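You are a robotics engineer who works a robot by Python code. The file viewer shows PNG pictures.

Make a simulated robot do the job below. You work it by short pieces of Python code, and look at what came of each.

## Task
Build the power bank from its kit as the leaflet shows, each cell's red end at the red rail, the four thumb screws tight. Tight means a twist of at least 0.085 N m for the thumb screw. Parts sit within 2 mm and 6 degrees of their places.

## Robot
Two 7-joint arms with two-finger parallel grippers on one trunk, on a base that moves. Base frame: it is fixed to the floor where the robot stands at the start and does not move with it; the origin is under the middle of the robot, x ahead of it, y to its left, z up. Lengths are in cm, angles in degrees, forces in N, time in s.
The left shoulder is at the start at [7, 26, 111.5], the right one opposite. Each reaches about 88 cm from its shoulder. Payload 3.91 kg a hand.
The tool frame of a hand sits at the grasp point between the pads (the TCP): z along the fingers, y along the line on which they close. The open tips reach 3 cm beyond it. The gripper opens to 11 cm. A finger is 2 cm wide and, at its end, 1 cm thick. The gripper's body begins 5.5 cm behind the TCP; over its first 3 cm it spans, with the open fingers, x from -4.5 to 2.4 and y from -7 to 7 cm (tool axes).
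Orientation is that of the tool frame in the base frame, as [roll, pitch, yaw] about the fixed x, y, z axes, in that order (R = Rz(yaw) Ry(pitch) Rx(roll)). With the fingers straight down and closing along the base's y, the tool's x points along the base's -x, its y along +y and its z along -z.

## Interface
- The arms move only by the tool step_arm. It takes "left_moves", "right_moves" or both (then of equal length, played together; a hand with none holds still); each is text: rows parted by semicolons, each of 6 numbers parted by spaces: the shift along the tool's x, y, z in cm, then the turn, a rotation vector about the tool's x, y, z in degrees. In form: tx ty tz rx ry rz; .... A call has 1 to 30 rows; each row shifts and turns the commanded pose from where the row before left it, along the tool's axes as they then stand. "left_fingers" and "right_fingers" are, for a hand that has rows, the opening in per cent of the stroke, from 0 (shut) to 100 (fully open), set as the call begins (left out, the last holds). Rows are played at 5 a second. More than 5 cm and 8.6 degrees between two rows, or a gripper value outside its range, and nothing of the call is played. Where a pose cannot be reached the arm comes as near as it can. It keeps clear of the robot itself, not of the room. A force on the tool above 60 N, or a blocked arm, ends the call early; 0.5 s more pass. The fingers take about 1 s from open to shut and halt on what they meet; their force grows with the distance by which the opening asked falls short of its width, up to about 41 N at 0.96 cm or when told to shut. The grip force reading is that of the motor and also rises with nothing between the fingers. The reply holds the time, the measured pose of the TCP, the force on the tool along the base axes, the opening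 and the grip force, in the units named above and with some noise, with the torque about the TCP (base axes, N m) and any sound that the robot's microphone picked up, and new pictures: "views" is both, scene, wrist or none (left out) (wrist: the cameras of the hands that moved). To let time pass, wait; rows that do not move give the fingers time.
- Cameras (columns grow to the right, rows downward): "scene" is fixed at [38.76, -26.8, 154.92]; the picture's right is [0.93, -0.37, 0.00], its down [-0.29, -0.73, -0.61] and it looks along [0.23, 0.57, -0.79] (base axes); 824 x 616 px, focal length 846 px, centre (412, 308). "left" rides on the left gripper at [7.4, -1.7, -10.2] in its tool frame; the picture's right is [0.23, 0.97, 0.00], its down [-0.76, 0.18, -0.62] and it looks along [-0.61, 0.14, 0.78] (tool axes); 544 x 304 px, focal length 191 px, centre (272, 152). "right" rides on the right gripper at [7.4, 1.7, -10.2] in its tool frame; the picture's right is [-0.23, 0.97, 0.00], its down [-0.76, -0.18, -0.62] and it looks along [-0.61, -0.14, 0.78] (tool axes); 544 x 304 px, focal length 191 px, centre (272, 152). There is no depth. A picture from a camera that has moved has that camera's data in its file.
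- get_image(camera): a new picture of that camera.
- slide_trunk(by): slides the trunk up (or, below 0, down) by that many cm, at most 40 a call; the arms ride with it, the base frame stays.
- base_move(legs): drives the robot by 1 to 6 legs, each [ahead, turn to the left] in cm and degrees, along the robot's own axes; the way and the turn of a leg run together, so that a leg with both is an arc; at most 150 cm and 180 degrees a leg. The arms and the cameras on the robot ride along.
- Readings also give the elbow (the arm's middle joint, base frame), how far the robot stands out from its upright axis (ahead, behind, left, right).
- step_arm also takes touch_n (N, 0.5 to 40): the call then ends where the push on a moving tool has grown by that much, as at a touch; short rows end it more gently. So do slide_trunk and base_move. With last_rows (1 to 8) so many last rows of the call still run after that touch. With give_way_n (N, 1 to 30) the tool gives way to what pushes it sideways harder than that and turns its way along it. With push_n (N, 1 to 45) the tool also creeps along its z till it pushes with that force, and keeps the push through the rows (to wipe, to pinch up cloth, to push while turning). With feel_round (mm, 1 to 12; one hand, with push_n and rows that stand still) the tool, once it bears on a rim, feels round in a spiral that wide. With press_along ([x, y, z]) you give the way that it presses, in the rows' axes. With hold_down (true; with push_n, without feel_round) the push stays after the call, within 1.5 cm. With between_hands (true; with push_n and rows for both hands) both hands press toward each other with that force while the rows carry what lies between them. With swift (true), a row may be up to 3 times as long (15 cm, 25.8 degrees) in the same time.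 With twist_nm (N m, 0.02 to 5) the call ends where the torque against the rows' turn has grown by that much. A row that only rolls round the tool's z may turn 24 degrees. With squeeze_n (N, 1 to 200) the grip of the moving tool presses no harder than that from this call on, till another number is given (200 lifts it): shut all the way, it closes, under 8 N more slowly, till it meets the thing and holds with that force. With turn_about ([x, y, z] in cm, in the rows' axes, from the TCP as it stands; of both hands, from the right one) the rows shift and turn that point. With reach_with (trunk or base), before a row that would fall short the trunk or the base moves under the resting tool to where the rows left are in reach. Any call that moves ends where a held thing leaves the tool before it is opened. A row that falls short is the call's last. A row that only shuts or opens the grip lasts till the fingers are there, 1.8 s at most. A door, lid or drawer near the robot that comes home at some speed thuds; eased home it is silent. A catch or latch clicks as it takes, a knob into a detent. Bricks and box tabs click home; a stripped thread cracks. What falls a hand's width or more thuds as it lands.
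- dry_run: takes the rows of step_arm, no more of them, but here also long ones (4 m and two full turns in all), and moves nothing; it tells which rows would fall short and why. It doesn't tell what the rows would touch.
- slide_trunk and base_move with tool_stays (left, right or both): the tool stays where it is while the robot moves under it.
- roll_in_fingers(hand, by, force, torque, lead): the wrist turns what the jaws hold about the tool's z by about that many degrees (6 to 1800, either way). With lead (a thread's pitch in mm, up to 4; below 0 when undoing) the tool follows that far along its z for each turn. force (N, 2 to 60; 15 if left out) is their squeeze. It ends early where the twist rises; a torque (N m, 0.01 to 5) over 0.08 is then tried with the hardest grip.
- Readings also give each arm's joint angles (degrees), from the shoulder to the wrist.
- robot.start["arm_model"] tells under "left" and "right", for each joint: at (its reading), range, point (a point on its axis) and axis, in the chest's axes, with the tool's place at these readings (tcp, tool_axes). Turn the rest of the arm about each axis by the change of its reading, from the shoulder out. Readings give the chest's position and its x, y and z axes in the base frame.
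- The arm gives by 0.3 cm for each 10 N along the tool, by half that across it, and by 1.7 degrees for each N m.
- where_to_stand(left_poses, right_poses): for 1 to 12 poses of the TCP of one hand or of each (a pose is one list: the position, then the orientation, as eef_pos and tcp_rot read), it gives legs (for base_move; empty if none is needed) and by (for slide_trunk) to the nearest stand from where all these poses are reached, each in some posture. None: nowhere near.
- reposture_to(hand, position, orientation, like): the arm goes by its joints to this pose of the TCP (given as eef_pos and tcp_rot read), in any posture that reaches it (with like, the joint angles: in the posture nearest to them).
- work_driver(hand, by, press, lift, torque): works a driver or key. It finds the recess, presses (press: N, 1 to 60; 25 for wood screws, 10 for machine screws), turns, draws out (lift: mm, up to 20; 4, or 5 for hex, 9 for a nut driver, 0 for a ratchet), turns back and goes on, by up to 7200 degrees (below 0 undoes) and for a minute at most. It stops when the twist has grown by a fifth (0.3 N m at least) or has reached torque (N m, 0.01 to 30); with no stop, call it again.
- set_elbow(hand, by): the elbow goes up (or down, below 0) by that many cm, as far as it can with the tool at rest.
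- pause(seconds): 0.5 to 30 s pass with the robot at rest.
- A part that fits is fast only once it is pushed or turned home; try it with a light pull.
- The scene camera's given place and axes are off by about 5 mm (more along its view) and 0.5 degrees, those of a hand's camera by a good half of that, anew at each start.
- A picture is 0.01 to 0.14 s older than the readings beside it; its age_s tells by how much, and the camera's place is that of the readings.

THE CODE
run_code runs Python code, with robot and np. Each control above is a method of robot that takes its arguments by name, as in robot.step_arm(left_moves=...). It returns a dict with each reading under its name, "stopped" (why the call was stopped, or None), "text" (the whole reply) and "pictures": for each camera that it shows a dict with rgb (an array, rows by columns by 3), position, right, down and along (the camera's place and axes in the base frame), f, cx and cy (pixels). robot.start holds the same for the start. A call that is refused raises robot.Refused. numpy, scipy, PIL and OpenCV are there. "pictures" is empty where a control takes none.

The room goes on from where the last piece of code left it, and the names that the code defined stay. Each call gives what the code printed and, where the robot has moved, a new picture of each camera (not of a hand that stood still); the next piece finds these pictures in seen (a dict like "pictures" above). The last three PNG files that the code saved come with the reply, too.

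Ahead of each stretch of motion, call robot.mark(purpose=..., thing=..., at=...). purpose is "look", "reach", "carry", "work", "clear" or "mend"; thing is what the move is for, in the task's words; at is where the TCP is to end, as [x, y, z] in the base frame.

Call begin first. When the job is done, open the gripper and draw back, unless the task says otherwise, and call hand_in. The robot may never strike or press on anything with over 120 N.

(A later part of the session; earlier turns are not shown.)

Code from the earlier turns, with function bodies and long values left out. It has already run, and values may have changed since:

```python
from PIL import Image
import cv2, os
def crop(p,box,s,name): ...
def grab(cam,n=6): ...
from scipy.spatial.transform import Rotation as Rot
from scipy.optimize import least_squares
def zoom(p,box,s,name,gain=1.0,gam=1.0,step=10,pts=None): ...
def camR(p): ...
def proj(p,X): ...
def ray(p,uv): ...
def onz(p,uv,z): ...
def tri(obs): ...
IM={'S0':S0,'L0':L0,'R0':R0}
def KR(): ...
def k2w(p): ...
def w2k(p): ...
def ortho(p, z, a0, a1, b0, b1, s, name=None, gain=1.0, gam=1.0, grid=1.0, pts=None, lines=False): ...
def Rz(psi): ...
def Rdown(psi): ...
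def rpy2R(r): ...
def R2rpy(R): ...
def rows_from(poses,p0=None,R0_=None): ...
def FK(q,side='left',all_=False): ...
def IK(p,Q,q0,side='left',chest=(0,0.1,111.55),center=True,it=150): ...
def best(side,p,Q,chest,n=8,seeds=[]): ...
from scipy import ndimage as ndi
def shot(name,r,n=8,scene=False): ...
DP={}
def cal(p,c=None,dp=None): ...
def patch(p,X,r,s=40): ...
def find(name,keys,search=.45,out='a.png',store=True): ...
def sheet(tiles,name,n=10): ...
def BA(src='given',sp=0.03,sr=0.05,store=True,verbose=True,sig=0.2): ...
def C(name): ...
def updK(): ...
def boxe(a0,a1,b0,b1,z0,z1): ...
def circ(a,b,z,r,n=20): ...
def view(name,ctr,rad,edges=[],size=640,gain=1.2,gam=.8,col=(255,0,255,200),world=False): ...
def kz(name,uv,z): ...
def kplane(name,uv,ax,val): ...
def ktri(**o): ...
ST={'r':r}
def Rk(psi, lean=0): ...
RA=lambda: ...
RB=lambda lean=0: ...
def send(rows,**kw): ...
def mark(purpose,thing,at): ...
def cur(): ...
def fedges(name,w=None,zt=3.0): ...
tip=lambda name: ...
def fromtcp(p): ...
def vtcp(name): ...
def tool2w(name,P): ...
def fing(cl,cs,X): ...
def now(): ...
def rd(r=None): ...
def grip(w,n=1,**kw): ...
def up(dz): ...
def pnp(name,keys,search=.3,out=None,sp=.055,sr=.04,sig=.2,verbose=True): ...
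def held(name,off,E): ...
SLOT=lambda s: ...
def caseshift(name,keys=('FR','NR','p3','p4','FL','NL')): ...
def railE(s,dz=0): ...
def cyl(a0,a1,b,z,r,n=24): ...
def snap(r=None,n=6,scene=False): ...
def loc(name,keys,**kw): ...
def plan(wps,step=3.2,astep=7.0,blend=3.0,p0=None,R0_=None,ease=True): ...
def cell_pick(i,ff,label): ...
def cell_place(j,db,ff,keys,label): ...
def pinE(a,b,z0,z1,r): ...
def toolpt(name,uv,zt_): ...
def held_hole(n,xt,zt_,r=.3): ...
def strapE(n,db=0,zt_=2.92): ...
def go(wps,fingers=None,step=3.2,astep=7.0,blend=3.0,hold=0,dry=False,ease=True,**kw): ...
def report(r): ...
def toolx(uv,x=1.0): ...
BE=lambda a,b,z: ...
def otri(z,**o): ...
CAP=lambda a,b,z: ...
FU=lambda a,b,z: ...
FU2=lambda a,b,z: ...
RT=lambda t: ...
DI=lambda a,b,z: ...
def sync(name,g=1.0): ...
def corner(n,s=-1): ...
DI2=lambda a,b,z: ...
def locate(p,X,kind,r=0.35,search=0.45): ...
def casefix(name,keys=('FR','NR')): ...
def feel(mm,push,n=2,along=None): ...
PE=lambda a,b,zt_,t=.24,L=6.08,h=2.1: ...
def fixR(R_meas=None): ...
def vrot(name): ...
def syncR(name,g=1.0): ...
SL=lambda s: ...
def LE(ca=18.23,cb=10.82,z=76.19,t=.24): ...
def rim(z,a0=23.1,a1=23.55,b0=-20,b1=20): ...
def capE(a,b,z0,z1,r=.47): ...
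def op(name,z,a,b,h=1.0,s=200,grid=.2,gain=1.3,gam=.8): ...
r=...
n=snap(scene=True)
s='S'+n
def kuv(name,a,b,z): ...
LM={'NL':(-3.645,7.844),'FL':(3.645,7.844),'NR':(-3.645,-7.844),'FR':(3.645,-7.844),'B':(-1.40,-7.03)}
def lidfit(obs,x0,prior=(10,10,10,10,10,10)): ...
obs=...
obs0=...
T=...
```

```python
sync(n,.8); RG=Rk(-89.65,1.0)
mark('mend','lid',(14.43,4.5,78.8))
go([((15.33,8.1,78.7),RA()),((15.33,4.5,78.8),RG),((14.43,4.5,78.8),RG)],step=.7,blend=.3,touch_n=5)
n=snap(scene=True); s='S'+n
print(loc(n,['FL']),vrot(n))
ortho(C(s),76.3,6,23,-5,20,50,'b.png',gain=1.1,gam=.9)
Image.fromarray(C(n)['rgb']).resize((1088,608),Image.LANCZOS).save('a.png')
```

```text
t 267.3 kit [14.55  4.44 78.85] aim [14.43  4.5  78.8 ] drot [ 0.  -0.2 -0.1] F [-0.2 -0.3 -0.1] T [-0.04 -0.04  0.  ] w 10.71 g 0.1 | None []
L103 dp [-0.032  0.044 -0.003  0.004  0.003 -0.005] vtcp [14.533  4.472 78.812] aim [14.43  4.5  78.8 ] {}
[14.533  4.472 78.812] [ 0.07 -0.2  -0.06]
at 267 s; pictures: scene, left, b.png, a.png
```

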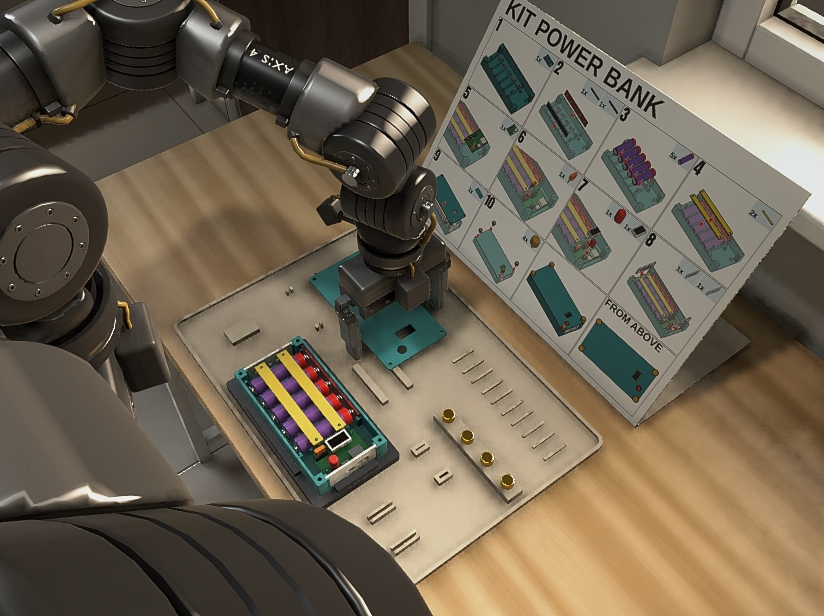

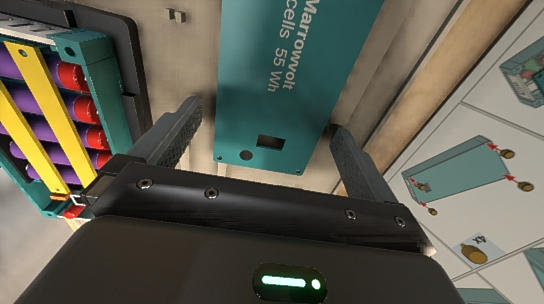

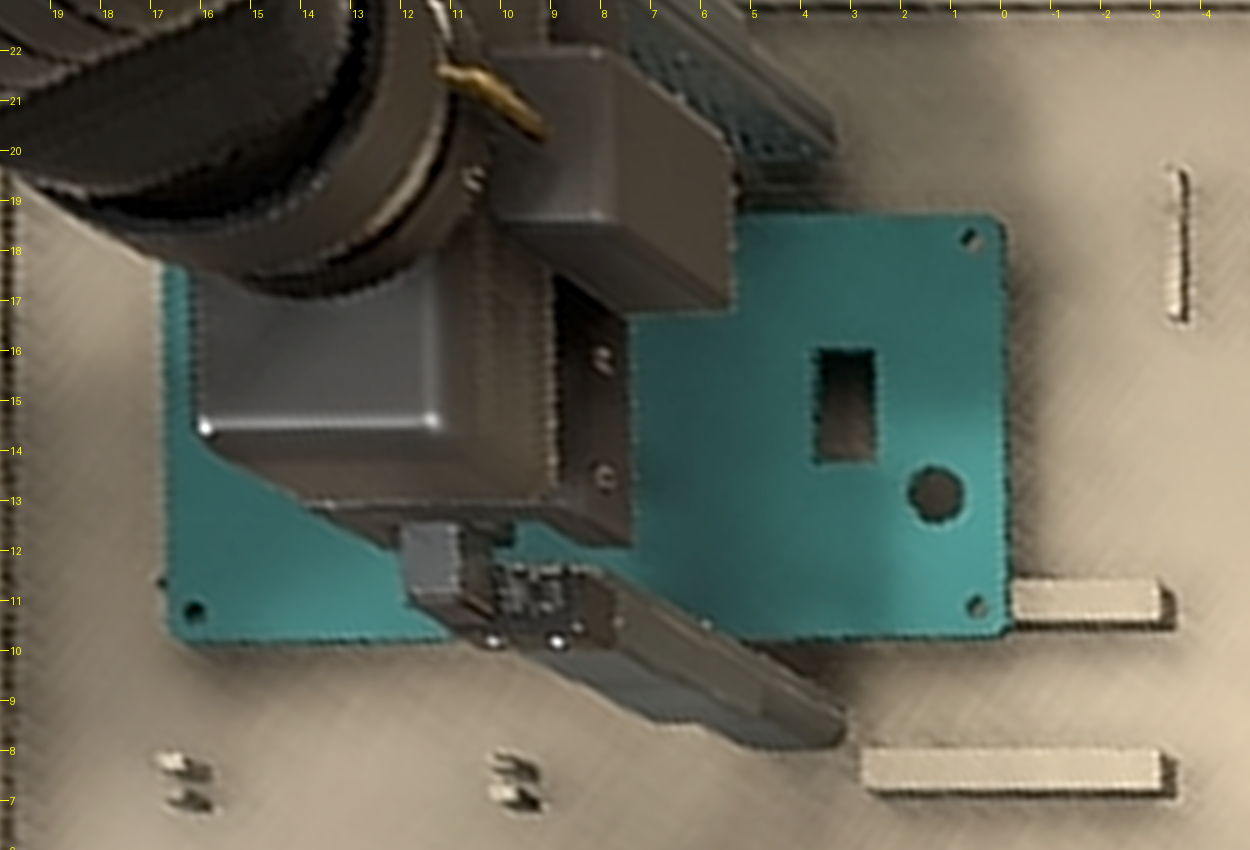

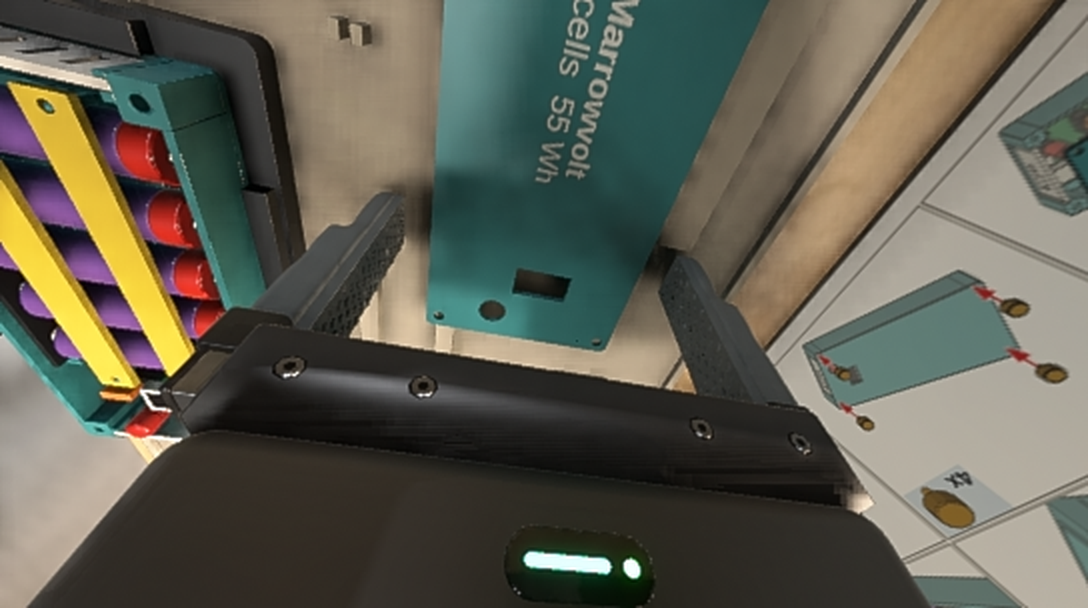

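```python
sync(n,.9)
go([((14.42,4.48,78.78),RG)],hold=0,fingers=9.0,step=.3)
grip(0,n=2,squeeze_n=200)
n0=snap(scene=True)
go([((14.42,4.48,79.6),RG)],step=.4,hold=1)
n1=snap(scene=True); n=snap(scene=True); s='S'+n
for k in (n0,n1,n): print(loc(k,['FL']),vrot(k))
T=[cv2.resize(C(k)['rgb'][0:190,190:400],(630,570),interpolation=cv2.INTER_LANCZOS4) for k in (n0,n1,n)]
sheet(T,'a.png',3)
```

```text
t 268.0 kit [14.36  4.4  78.88] aim [14.42  4.48 78.78] drot [ 0.  -0.2 -0.1] F [ 0.4 -0.   0.8] T [ 0.03 -0.01 -0.01] w 9.03 g 0.1 | None []
t 269.2 kit [14.37  4.37 78.86] aim [14.42  4.48 78.78] drot [ 0.1 -0.2 -0.1] F [-0.1 -0.2  0.6] T [ 0.03 -0.04 -0.02] w 8.33 g 40.8 | None ['left_mean force: [-0.01, -0.07, 0.36]']
t 270.6 kit [14.46  4.41 79.87] aim [14.42  4.48 79.6 ] drot [ 0.  -0.2 -0.1] F [-0.2  0.8 -0.6] T [0.03 0.02 0.02] w 8.33 g 40.7 | None []
L104 dp [ 0.048  0.026 -0.05   0.005 -0.008  0.001] vtcp [14.395  4.442 78.763] aim [14.42  4.48 79.6 ] {}
[14.395  4.442 78.763] [ 0.11 -0.22 -0.05]
L105 dp [-0.023  0.015  0.007  0.001  0.003 -0.002] vtcp [14.467  4.452 79.72 ] aim [14.42  4.48 79.6 ] {}
[14.467  4.452 79.72 ] [ 0.08 -0.17 -0.02]
L106 dp [-0.022  0.019  0.004  0.002  0.003 -0.003] vtcp [14.47   4.455 79.717] aim [14.42  4.48 79.6 ] {}
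[14.47   4.455 79.717] [ 0.08 -0.17 -0.02]
at 271 s; pictures: scene, left, a.png
```

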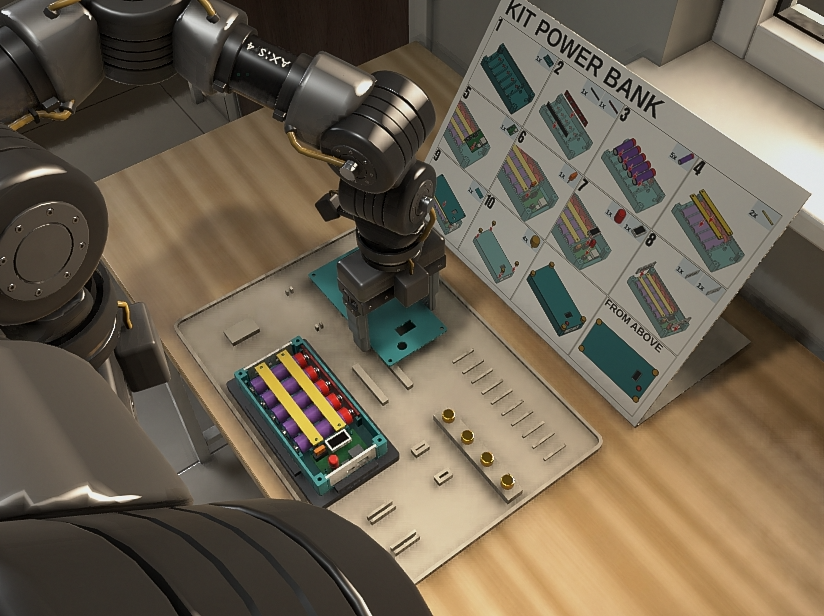

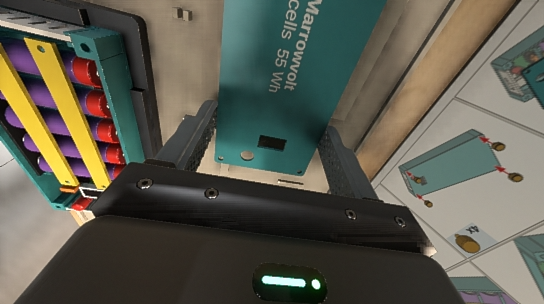

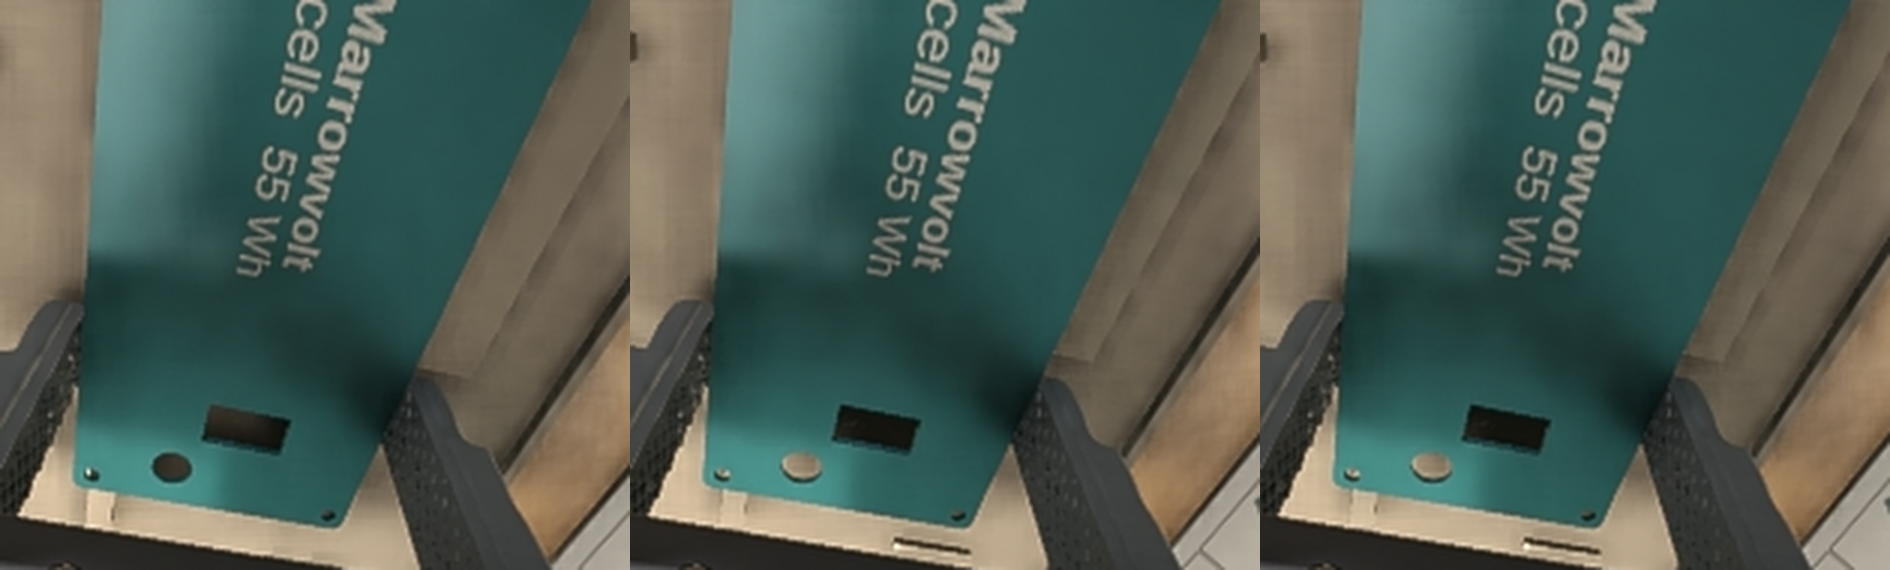

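```python
def holeT(name,x,keys,h=.8):
    R=Rot.from_rotvec(np.array(x[3:],float),degrees=True); T=[]
    for k in keys:
        P=np.array(x[:3])+R.apply([*LM[k],0]); r=.58 if k=='B' else .235
        T.append(view(name,P,h,circ(*P,r),size=300,gain=1.3))
    return T
x0=np.array([14.44,8.3,76.33,0,-1.0,.33]); x1=x0+[.07,.01,.95,0,0,0]
sheet(holeT(n0,x0,['NR','FR','B'])+holeT('S'+n0,x0,['NR','FR','B','NL'])[:3]+holeT(n,x1,['NR','FR','B'])+holeT(s,x1,['NR','FR','B'])+holeT('S'+n0,x0,['NL'])+holeT(s,x1,['NL']),'a.png',6)
```

```text
at 271 s; pictures: a.png
```

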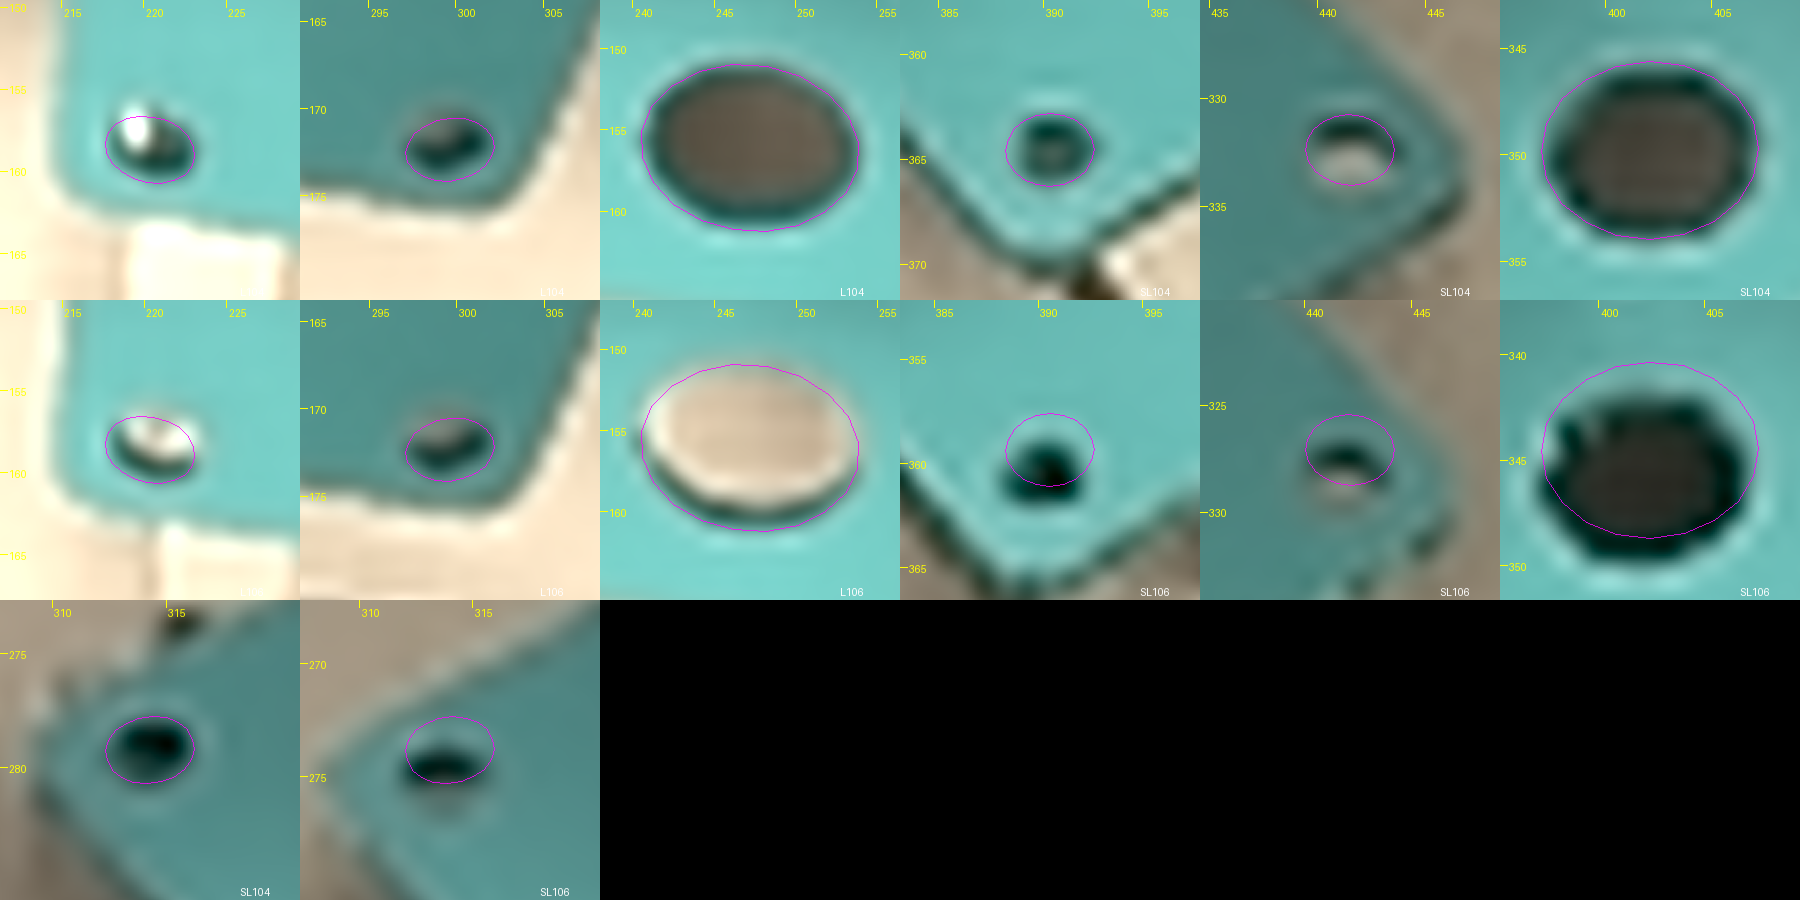

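```python
off=np.array([-.005,3.86,-2.433]); ST['p']=k2w([14.44,4.46,79.55]); RL=Rk(-89.65,-.1)
tg=np.array([-.01-off[0],0-off[1],82.1])
mark('carry','lid',(tg[0],tg[1],81.25))
p=cur()
go([((p[0],p[1],83.1),RL),((tg[0],tg[1],83.1),RL),(tg,RL)],blend=1.5,step=1.8,hold=1)
n=snap(scene=True); s='S'+n
t=w2k(vtcp(n)[0]); print(t,vrot(n))
x=np.r_[t+off,0,0,.33]
sheet(holeT(n,x,['NR','FR','B'])+holeT(s,x,['NR','FR','B','NL','FL']),'b.png',4)
Image.fromarray(C(n)['rgb']).resize((1088,608),Image.LANCZOS).save('a.png')
```

```text
t 275.0 kit [-0.03 -3.77 82.21] aim [-0.   -3.86 82.1 ] drot [ 0.2 -0.2 -0. ] F [-0.  -0.5  0. ] T [ 0.01 -0.05 -0.02] w 8.33 g 40.8 | None []
[-0.079 -3.751 82.195] [ 0.2  -0.23 -0.01]
at 275 s; pictures: scene, left, b.png, a.png
```

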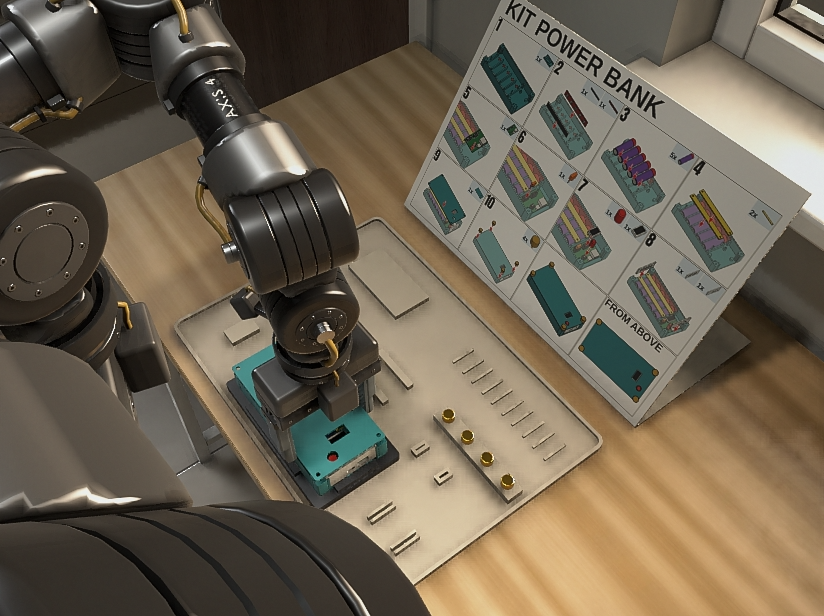

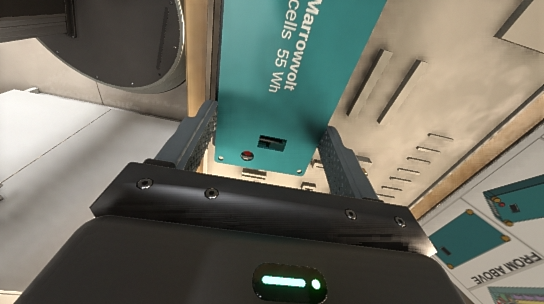

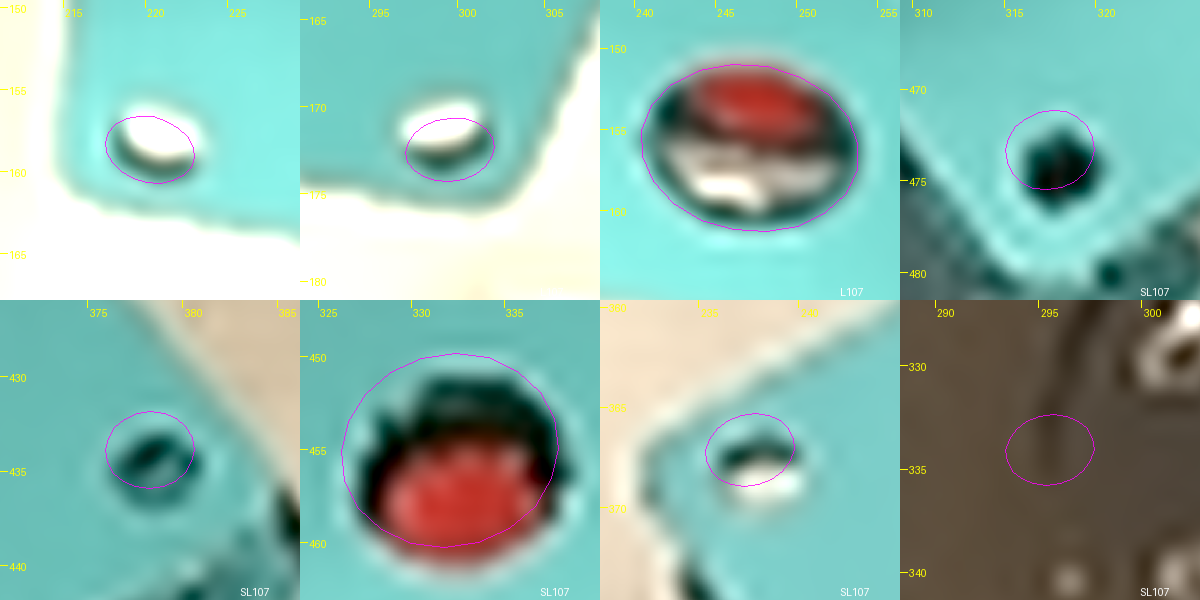

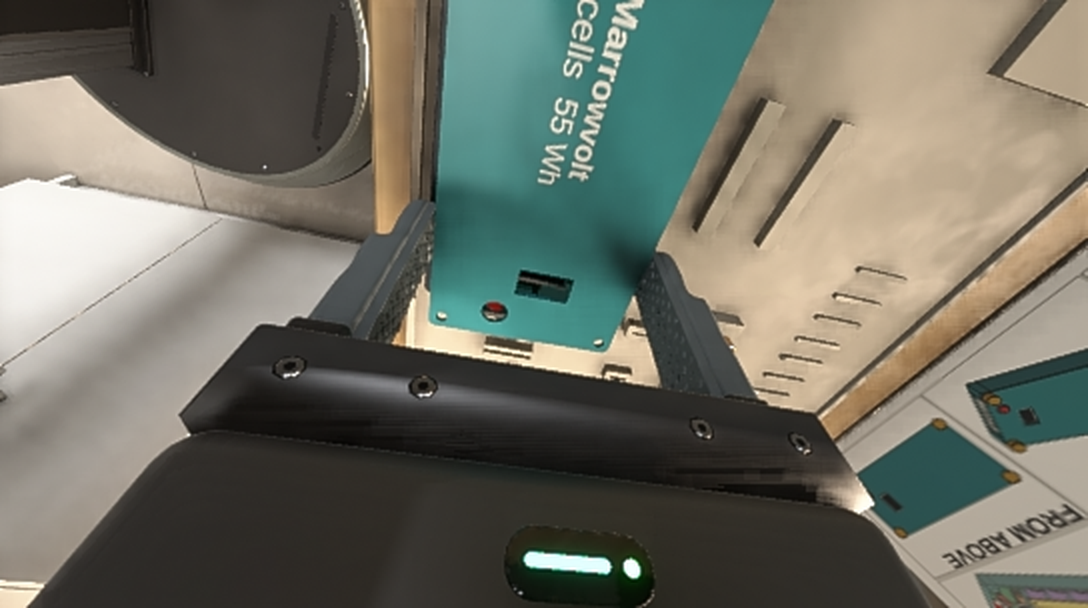

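```python
def opf(name,X,h=.8,s=30):
    X=np.array(X,float); g=np.arange(-h,h+1e-6,1/s); aa,bb=np.meshgrid(g,g,indexing='ij')
    P=k2w(np.stack([X[0]+aa,X[1]+bb,np.full_like(aa,X[2])],-1).reshape(-1,3)); p=C(name); uv=proj(p,P).reshape(aa.shape+(2,))-.5
    return cv2.remap(p['rgbf'].astype(np.float32).mean(2),uv[...,0].astype(np.float32),uv[...,1].astype(np.float32),cv2.INTER_CUBIC)
def match(ref,cur_,X,h=.7,m=.35,s=30):
    hp=lambda I:(lambda J:J-ndi.gaussian_filter(J,8))(np.log(np.clip(I,5,None)))
    A=hp(opf(ref,X,h+m,s)); B=hp(opf(cur_,X,h+m,s)); k=int(round(m*s)); A=A[k:-k,k:-k]
    r=cv2.matchTemplate(B.astype(np.float32),A.astype(np.float32),cv2.TM_CCOEFF_NORMED); i,j=np.unravel_index(r.argmax(),r.shape)
    if not(0<i<r.shape[0]-1 and 0<j<r.shape[1]-1): return None
    q=lambda a,b,c:.5*(a-c)/(a-2*b+c)
    return np.array([i+q(*r[i-1:i+2,j])-k,j+q(*r[i,j-1:j+2])-k])/s,r.max()
def relloc(name,ref,pts,shift=(0,0),sp=.06,sr=.04,minq=.6):
    DP.pop(name,None); base=fromtcp(IM[name])
    for it in range(2):
        O=[]
        for X in pts:
            m=match(ref,name,X)
            if m and m[1]>minq: O.append((np.array(X)+[*shift,0],proj(C(name),k2w(np.array(X)+[*m[0],0]))[0],m[1]))
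        Xs=k2w(np.array([o[0] for o in O])); uv=np.array([o[1] for o in O])
        def res(d):
            e=(proj(cal(base,None,d),Xs)-uv).ravel(); return np.r_[e/.25/np.sqrt(np.sqrt(1+(e/.5)**2)),d/[sp,sp,sp,sr,sr,sr]]
        DP[name]=least_squares(res,np.zeros(6)).x
    print(name,'ref',ref,'n',len(O),'vtcp',w2k(vtcp(name)[0]),'res',(proj(C(name),Xs)-uv).round(1).tolist(),[round(float(o[2]),2) for o in O])
    return w2k(vtcp(name)[0])
TP=[(7.77,2.9,76.05),(7.77,-2.9,76.05),(11.2,2.9,76.05),(11.2,-2.9,76.05),(16.9,-3,75.4),(19.9,-3,75.4),(16.9,-4.8,75.4),(16.9,-6.4,75.4)]
for ref in ['L77','L78','L76','L82','L83','L84','L70','L69']:
    try:
        d=np.mean(list(caseshift('S'+ref,('NR',)).values()),0) if 'S'+ref in IM else np.array([0,0])
        print(ref,w2k(vtcp(ref)[0]).round(2),ref in DP,d); relloc(n,ref,TP,shift=d)
    except Exception as e: print(ref,e)
```

```text
L77 [ 0.35 -5.85 81.78] True [0.004 0.003]
L107 ref L77 n 7 vtcp [-0.076 -3.775 82.173] res [[-0.0, 0.2], [0.0, 0.1], [0.0, 0.0], [-0.1, -0.0], [0.1, -0.1], [0.1, 0.0], [-0.1, -0.2]] [0.96, 0.73, 0.97, 0.96, 0.88, 0.95, 0.95]
L78 [ 0.24 -5.98 81.25] False [-0.043  0.034]
L107 ref L78 n 6 vtcp [-0.12  -3.741 82.145] res [[0.0, 0.0], [-0.0, 0.0], [-0.1, -0.0], [0.0, -0.1], [0.0, 0.0], [-0.1, -0.1]] [0.96, 0.97, 0.95, 0.92, 0.93, 0.93]
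L76 [ 0.38 -5.89 82.34] True [ 0.005 -0.003]
L107 ref L76 n 6 vtcp [-0.055 -3.768 82.197] res [[0.0, 0.1], [0.0, 0.1], [-0.1, -0.0], [0.0, -0.1], [0.1, 0.1], [-0.1, -0.2]] [0.98, 0.98, 0.97, 0.93, 0.95, 0.93]
L82 [-1.31 -6.96 82.25] True [0.03  0.011]
L82 matmul: Input operand 1 has a mismatch in its core dimension 0, with gufunc signature (n?,k),(k,m?)->(n?,m?) (size 3 is different from 0)
L83 [-1.38 -6.96 81.65] True [0.028 0.01 ]
L83 matmul: Input operand 1 has a mismatch in its core dimension 0, with gufunc signature (n?,k),(k,m?)->(n?,m?) (size 3 is different from 0)
L84 [-1.36 -7.04 81.52] True [ 0.04 -0.01]
L84 matmul: Input operand 1 has a mismatch in its core dimension 0, with gufunc signature (n?,k),(k,m?)->(n?,m?) (size 3 is different from 0)
L70 [-1.85 -5.53 82.  ] True [-0.042  0.031]
L107 ref L70 n 8 vtcp [-0.066 -3.763 82.203] res [[-0.1, 0.1], [-0.3, 0.3], [-0.2, 0.2], [-0.1, 0.2], [0.1, -0.2], [0.3, -0.3], [0.4, -0.1], [0.2, -0.1]] [0.93, 0.96, 0.95, 0.97, 0.96, 0.92, 0.97, 0.95]
L69 [-1.7  -5.38 82.43] True [-0.04  0.03]
L107 ref L69 n 8 vtcp [-0.07  -3.787 82.196] res [[-0.1, 0.1], [-0.2, 0.3], [-0.0, 0.1], [-0.1, 0.1], [0.0, -0.2], [0.5, -0.2], [0.2, -0.1], [0.0, -0.4]] [0.93, 0.97, 0.95, 0.98, 0.95, 0.96, 0.95, 0.9]
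at 275 s; pictures: none, as the robot has not moved
```

```python
relloc(n,'L76',TP,shift=(.005,-.003))
off=np.array([-.025,3.785,-2.515])
ST['p']=k2w([-.066,-3.772,82.19])
tg=np.array([-.01-off[0],-.004-off[1],82.1])
go([(tg,RL),((tg[0],tg[1],81.1),RL)],step=.12,ease=False,touch_n=5,blend=.02)
n=snap(scene=True); s='S'+n
t=relloc(n,'L76',TP,shift=(.005,-.003)); print(vrot(n))
x=np.r_[t+off,0,0,.33]; print(x)
sheet(holeT(n,x,['NR','FR','B'])+holeT(s,x,['NR','FR','B','NL'])+[view(s,(0,-8.4,78.6),4.5,size=300)],'b.png',4)
```

```text
L107 ref L76 n 6 vtcp [-0.055 -3.768 82.197] res [[0.0, 0.1], [0.0, 0.1], [-0.1, -0.0], [0.0, -0.1], [0.1, 0.1], [-0.1, -0.2]] [0.98, 0.98, 0.97, 0.93, 0.95, 0.93]
t 277.1 kit [-0.06 -3.89 81.89] aim [ 0.01 -3.79 81.1 ] drot [ 0.2 -0.2 -0. ] F [-0.1 -0.4  0.4] T [-0.04 -0.02 -0.02] w 8.33 g 40.8 | TOUCH stopped in row 8 ( []
L108 ref L76 n 6 vtcp [ 0.039 -3.813 81.812] res [[0.2, 0.0], [0.0, 0.1], [-0.2, -0.1], [0.3, 0.1], [0.0, 0.0], [-0.2, -0.2]] [0.98, 0.98, 0.94, 0.84, 0.96, 0.95]
[ 0.17 -0.27  0.05]
[ 0.014 -0.028 79.297  0.     0.     0.33 ]
at 277 s; pictures: scene, left, b.png
```

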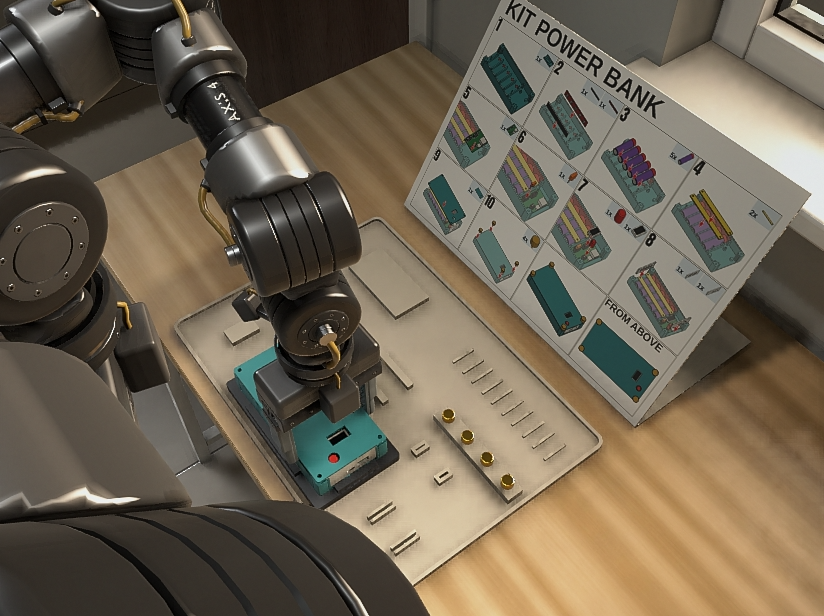

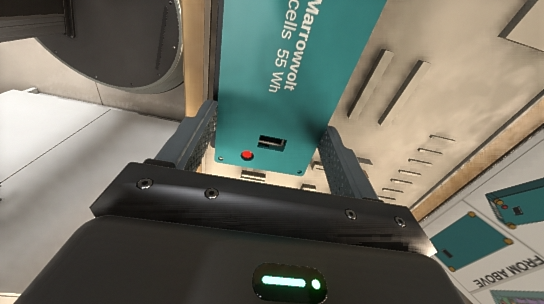

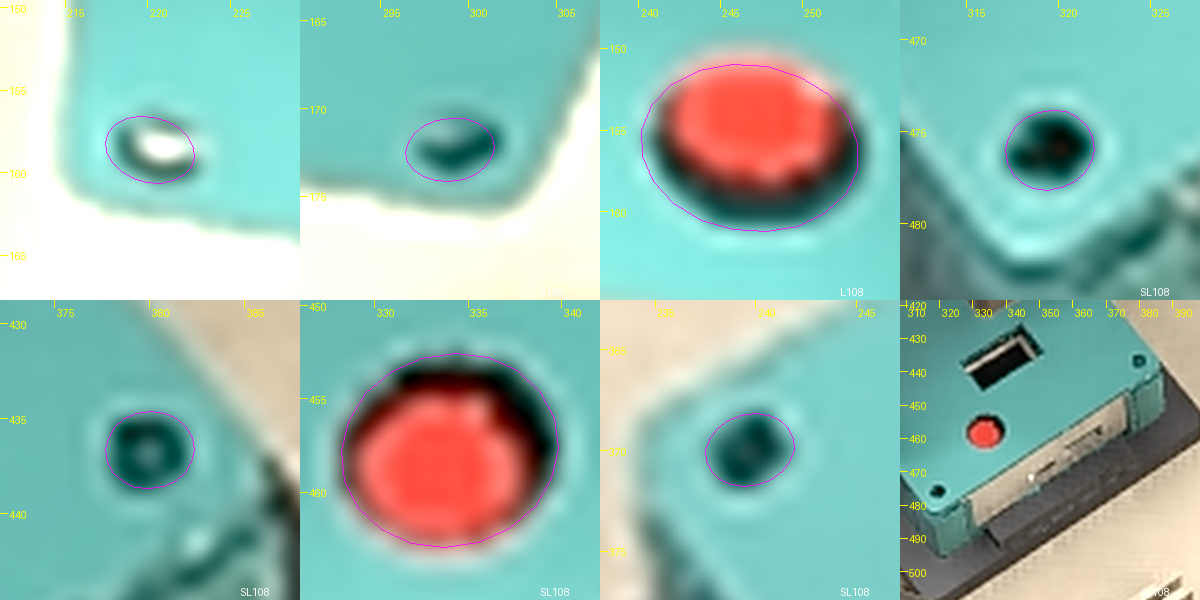

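```python
mark('clear','lid',w2k(ST['p']))
grip(8.8,n=2)
n=snap(scene=True); s='S'+n
t=relloc(n,'L76',TP,shift=(.005,-.003)); print(vrot(n))
x=np.r_[-.01,-.004,78.81,0,0,.33]
sheet(holeT(n,x,['NR','FR','B'])+holeT(s,x,['NR','FR','B','NL'])+[view(s,(0,-8.4,78.6),4.5,size=300)],'b.png',4)
sheet([view(s,(-3.6,-7.8,78.4),2,size=600),view(s,(3.6,-7.8,78.4),2,size=600),view(s,(-3.8,6,78.4),3,size=600)],'a.png',3)
```

```text
t 278.2 kit [-0.04 -3.88 81.88] aim [ 0.01 -3.79 81.89] drot [ 0.2 -0.2 -0. ] F [-0.7 -0.6  0.2] T [ 0.    0.01 -0.02] w 8.77 g 0.0 | None ['left_mean force: [0.11, -0.1, 0.22]']
L109 ref L76 n 6 vtcp [ 0.071 -3.825 81.763] res [[0.1, 0.1], [0.2, 0.0], [0.1, -0.1], [-0.7, -0.1], [0.1, 0.1], [-0.0, -0.1]] [0.98, 0.97, 0.91, 0.86, 0.96, 0.94]
[ 0.17 -0.26  0.05]
at 279 s; pictures: scene, left, b.png, a.png
```

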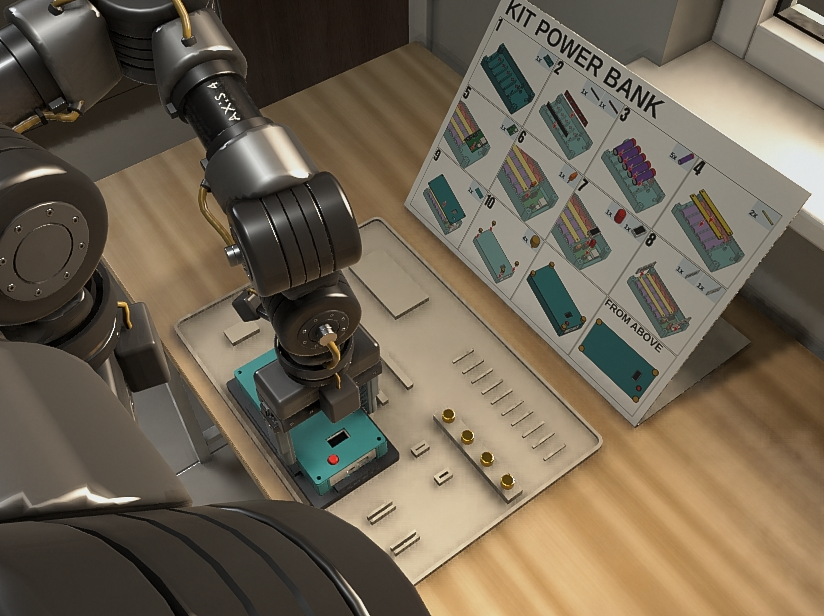

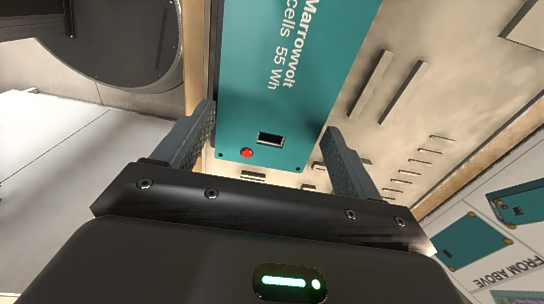

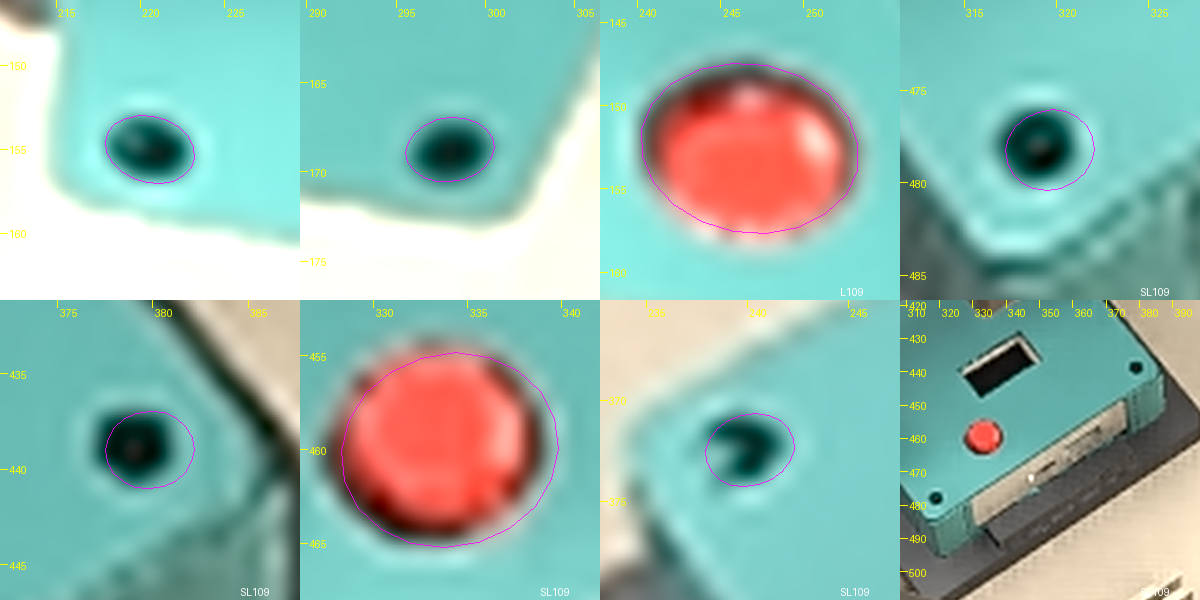

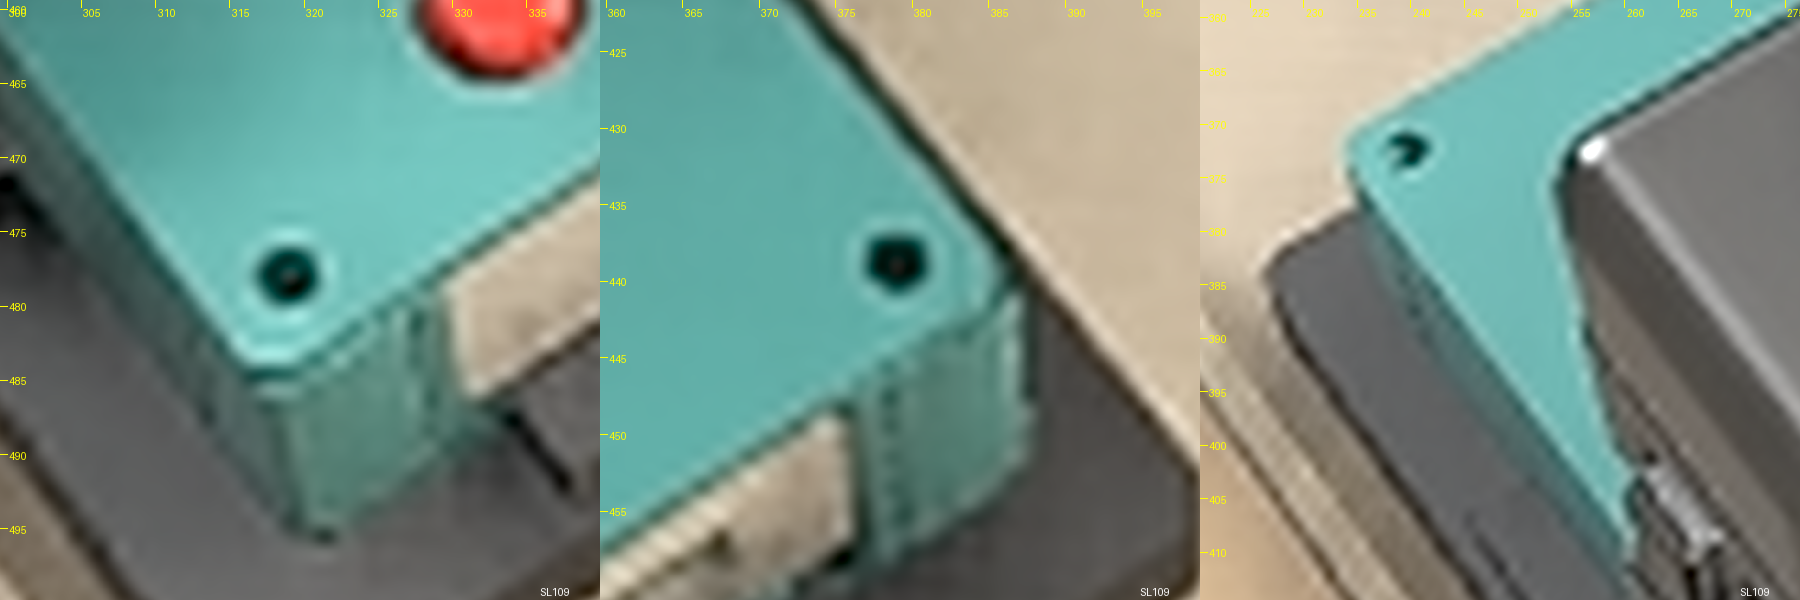

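```python
print(ktri(S0=(448.1,413.5),L66=(331.2,122.2),L73=(362.3,67),L74=(367,72)),ktri(S0=(467.6,435),L73=(337,109.5),L74=(340,116)))
def scE(a,b,z1=76.95,z0=76.25,r=.68): return circ(a,b,z1,r-.13)+circ(a,b,z1-.12,r)+circ(a,b,z0,r)
SC=[np.array([11.82,-9.0-3.25*i,76.95]) for i in range(4)]
T=[]
for X in SC:
    T+=[view(k,X-[0,0,.3],1.3,scE(*X),size=300) for k in ['L79','L80','L82','L73','L66','S0']]
sheet(T,'a.png',6)
zoom_=cv2.resize(C('L103')['rgb'][130:280,390:544],None,fx=6,fy=6,interpolation=cv2.INTER_LANCZOS4); Image.fromarray(zoom_).save('b.png')
```

```text
(array([11.664, -8.933, 77.325]), np.float64(0.4)) (array([ 11.705, -12.164,  77.266]), np.float64(0.4))
at 279 s; pictures: a.png, b.png
```

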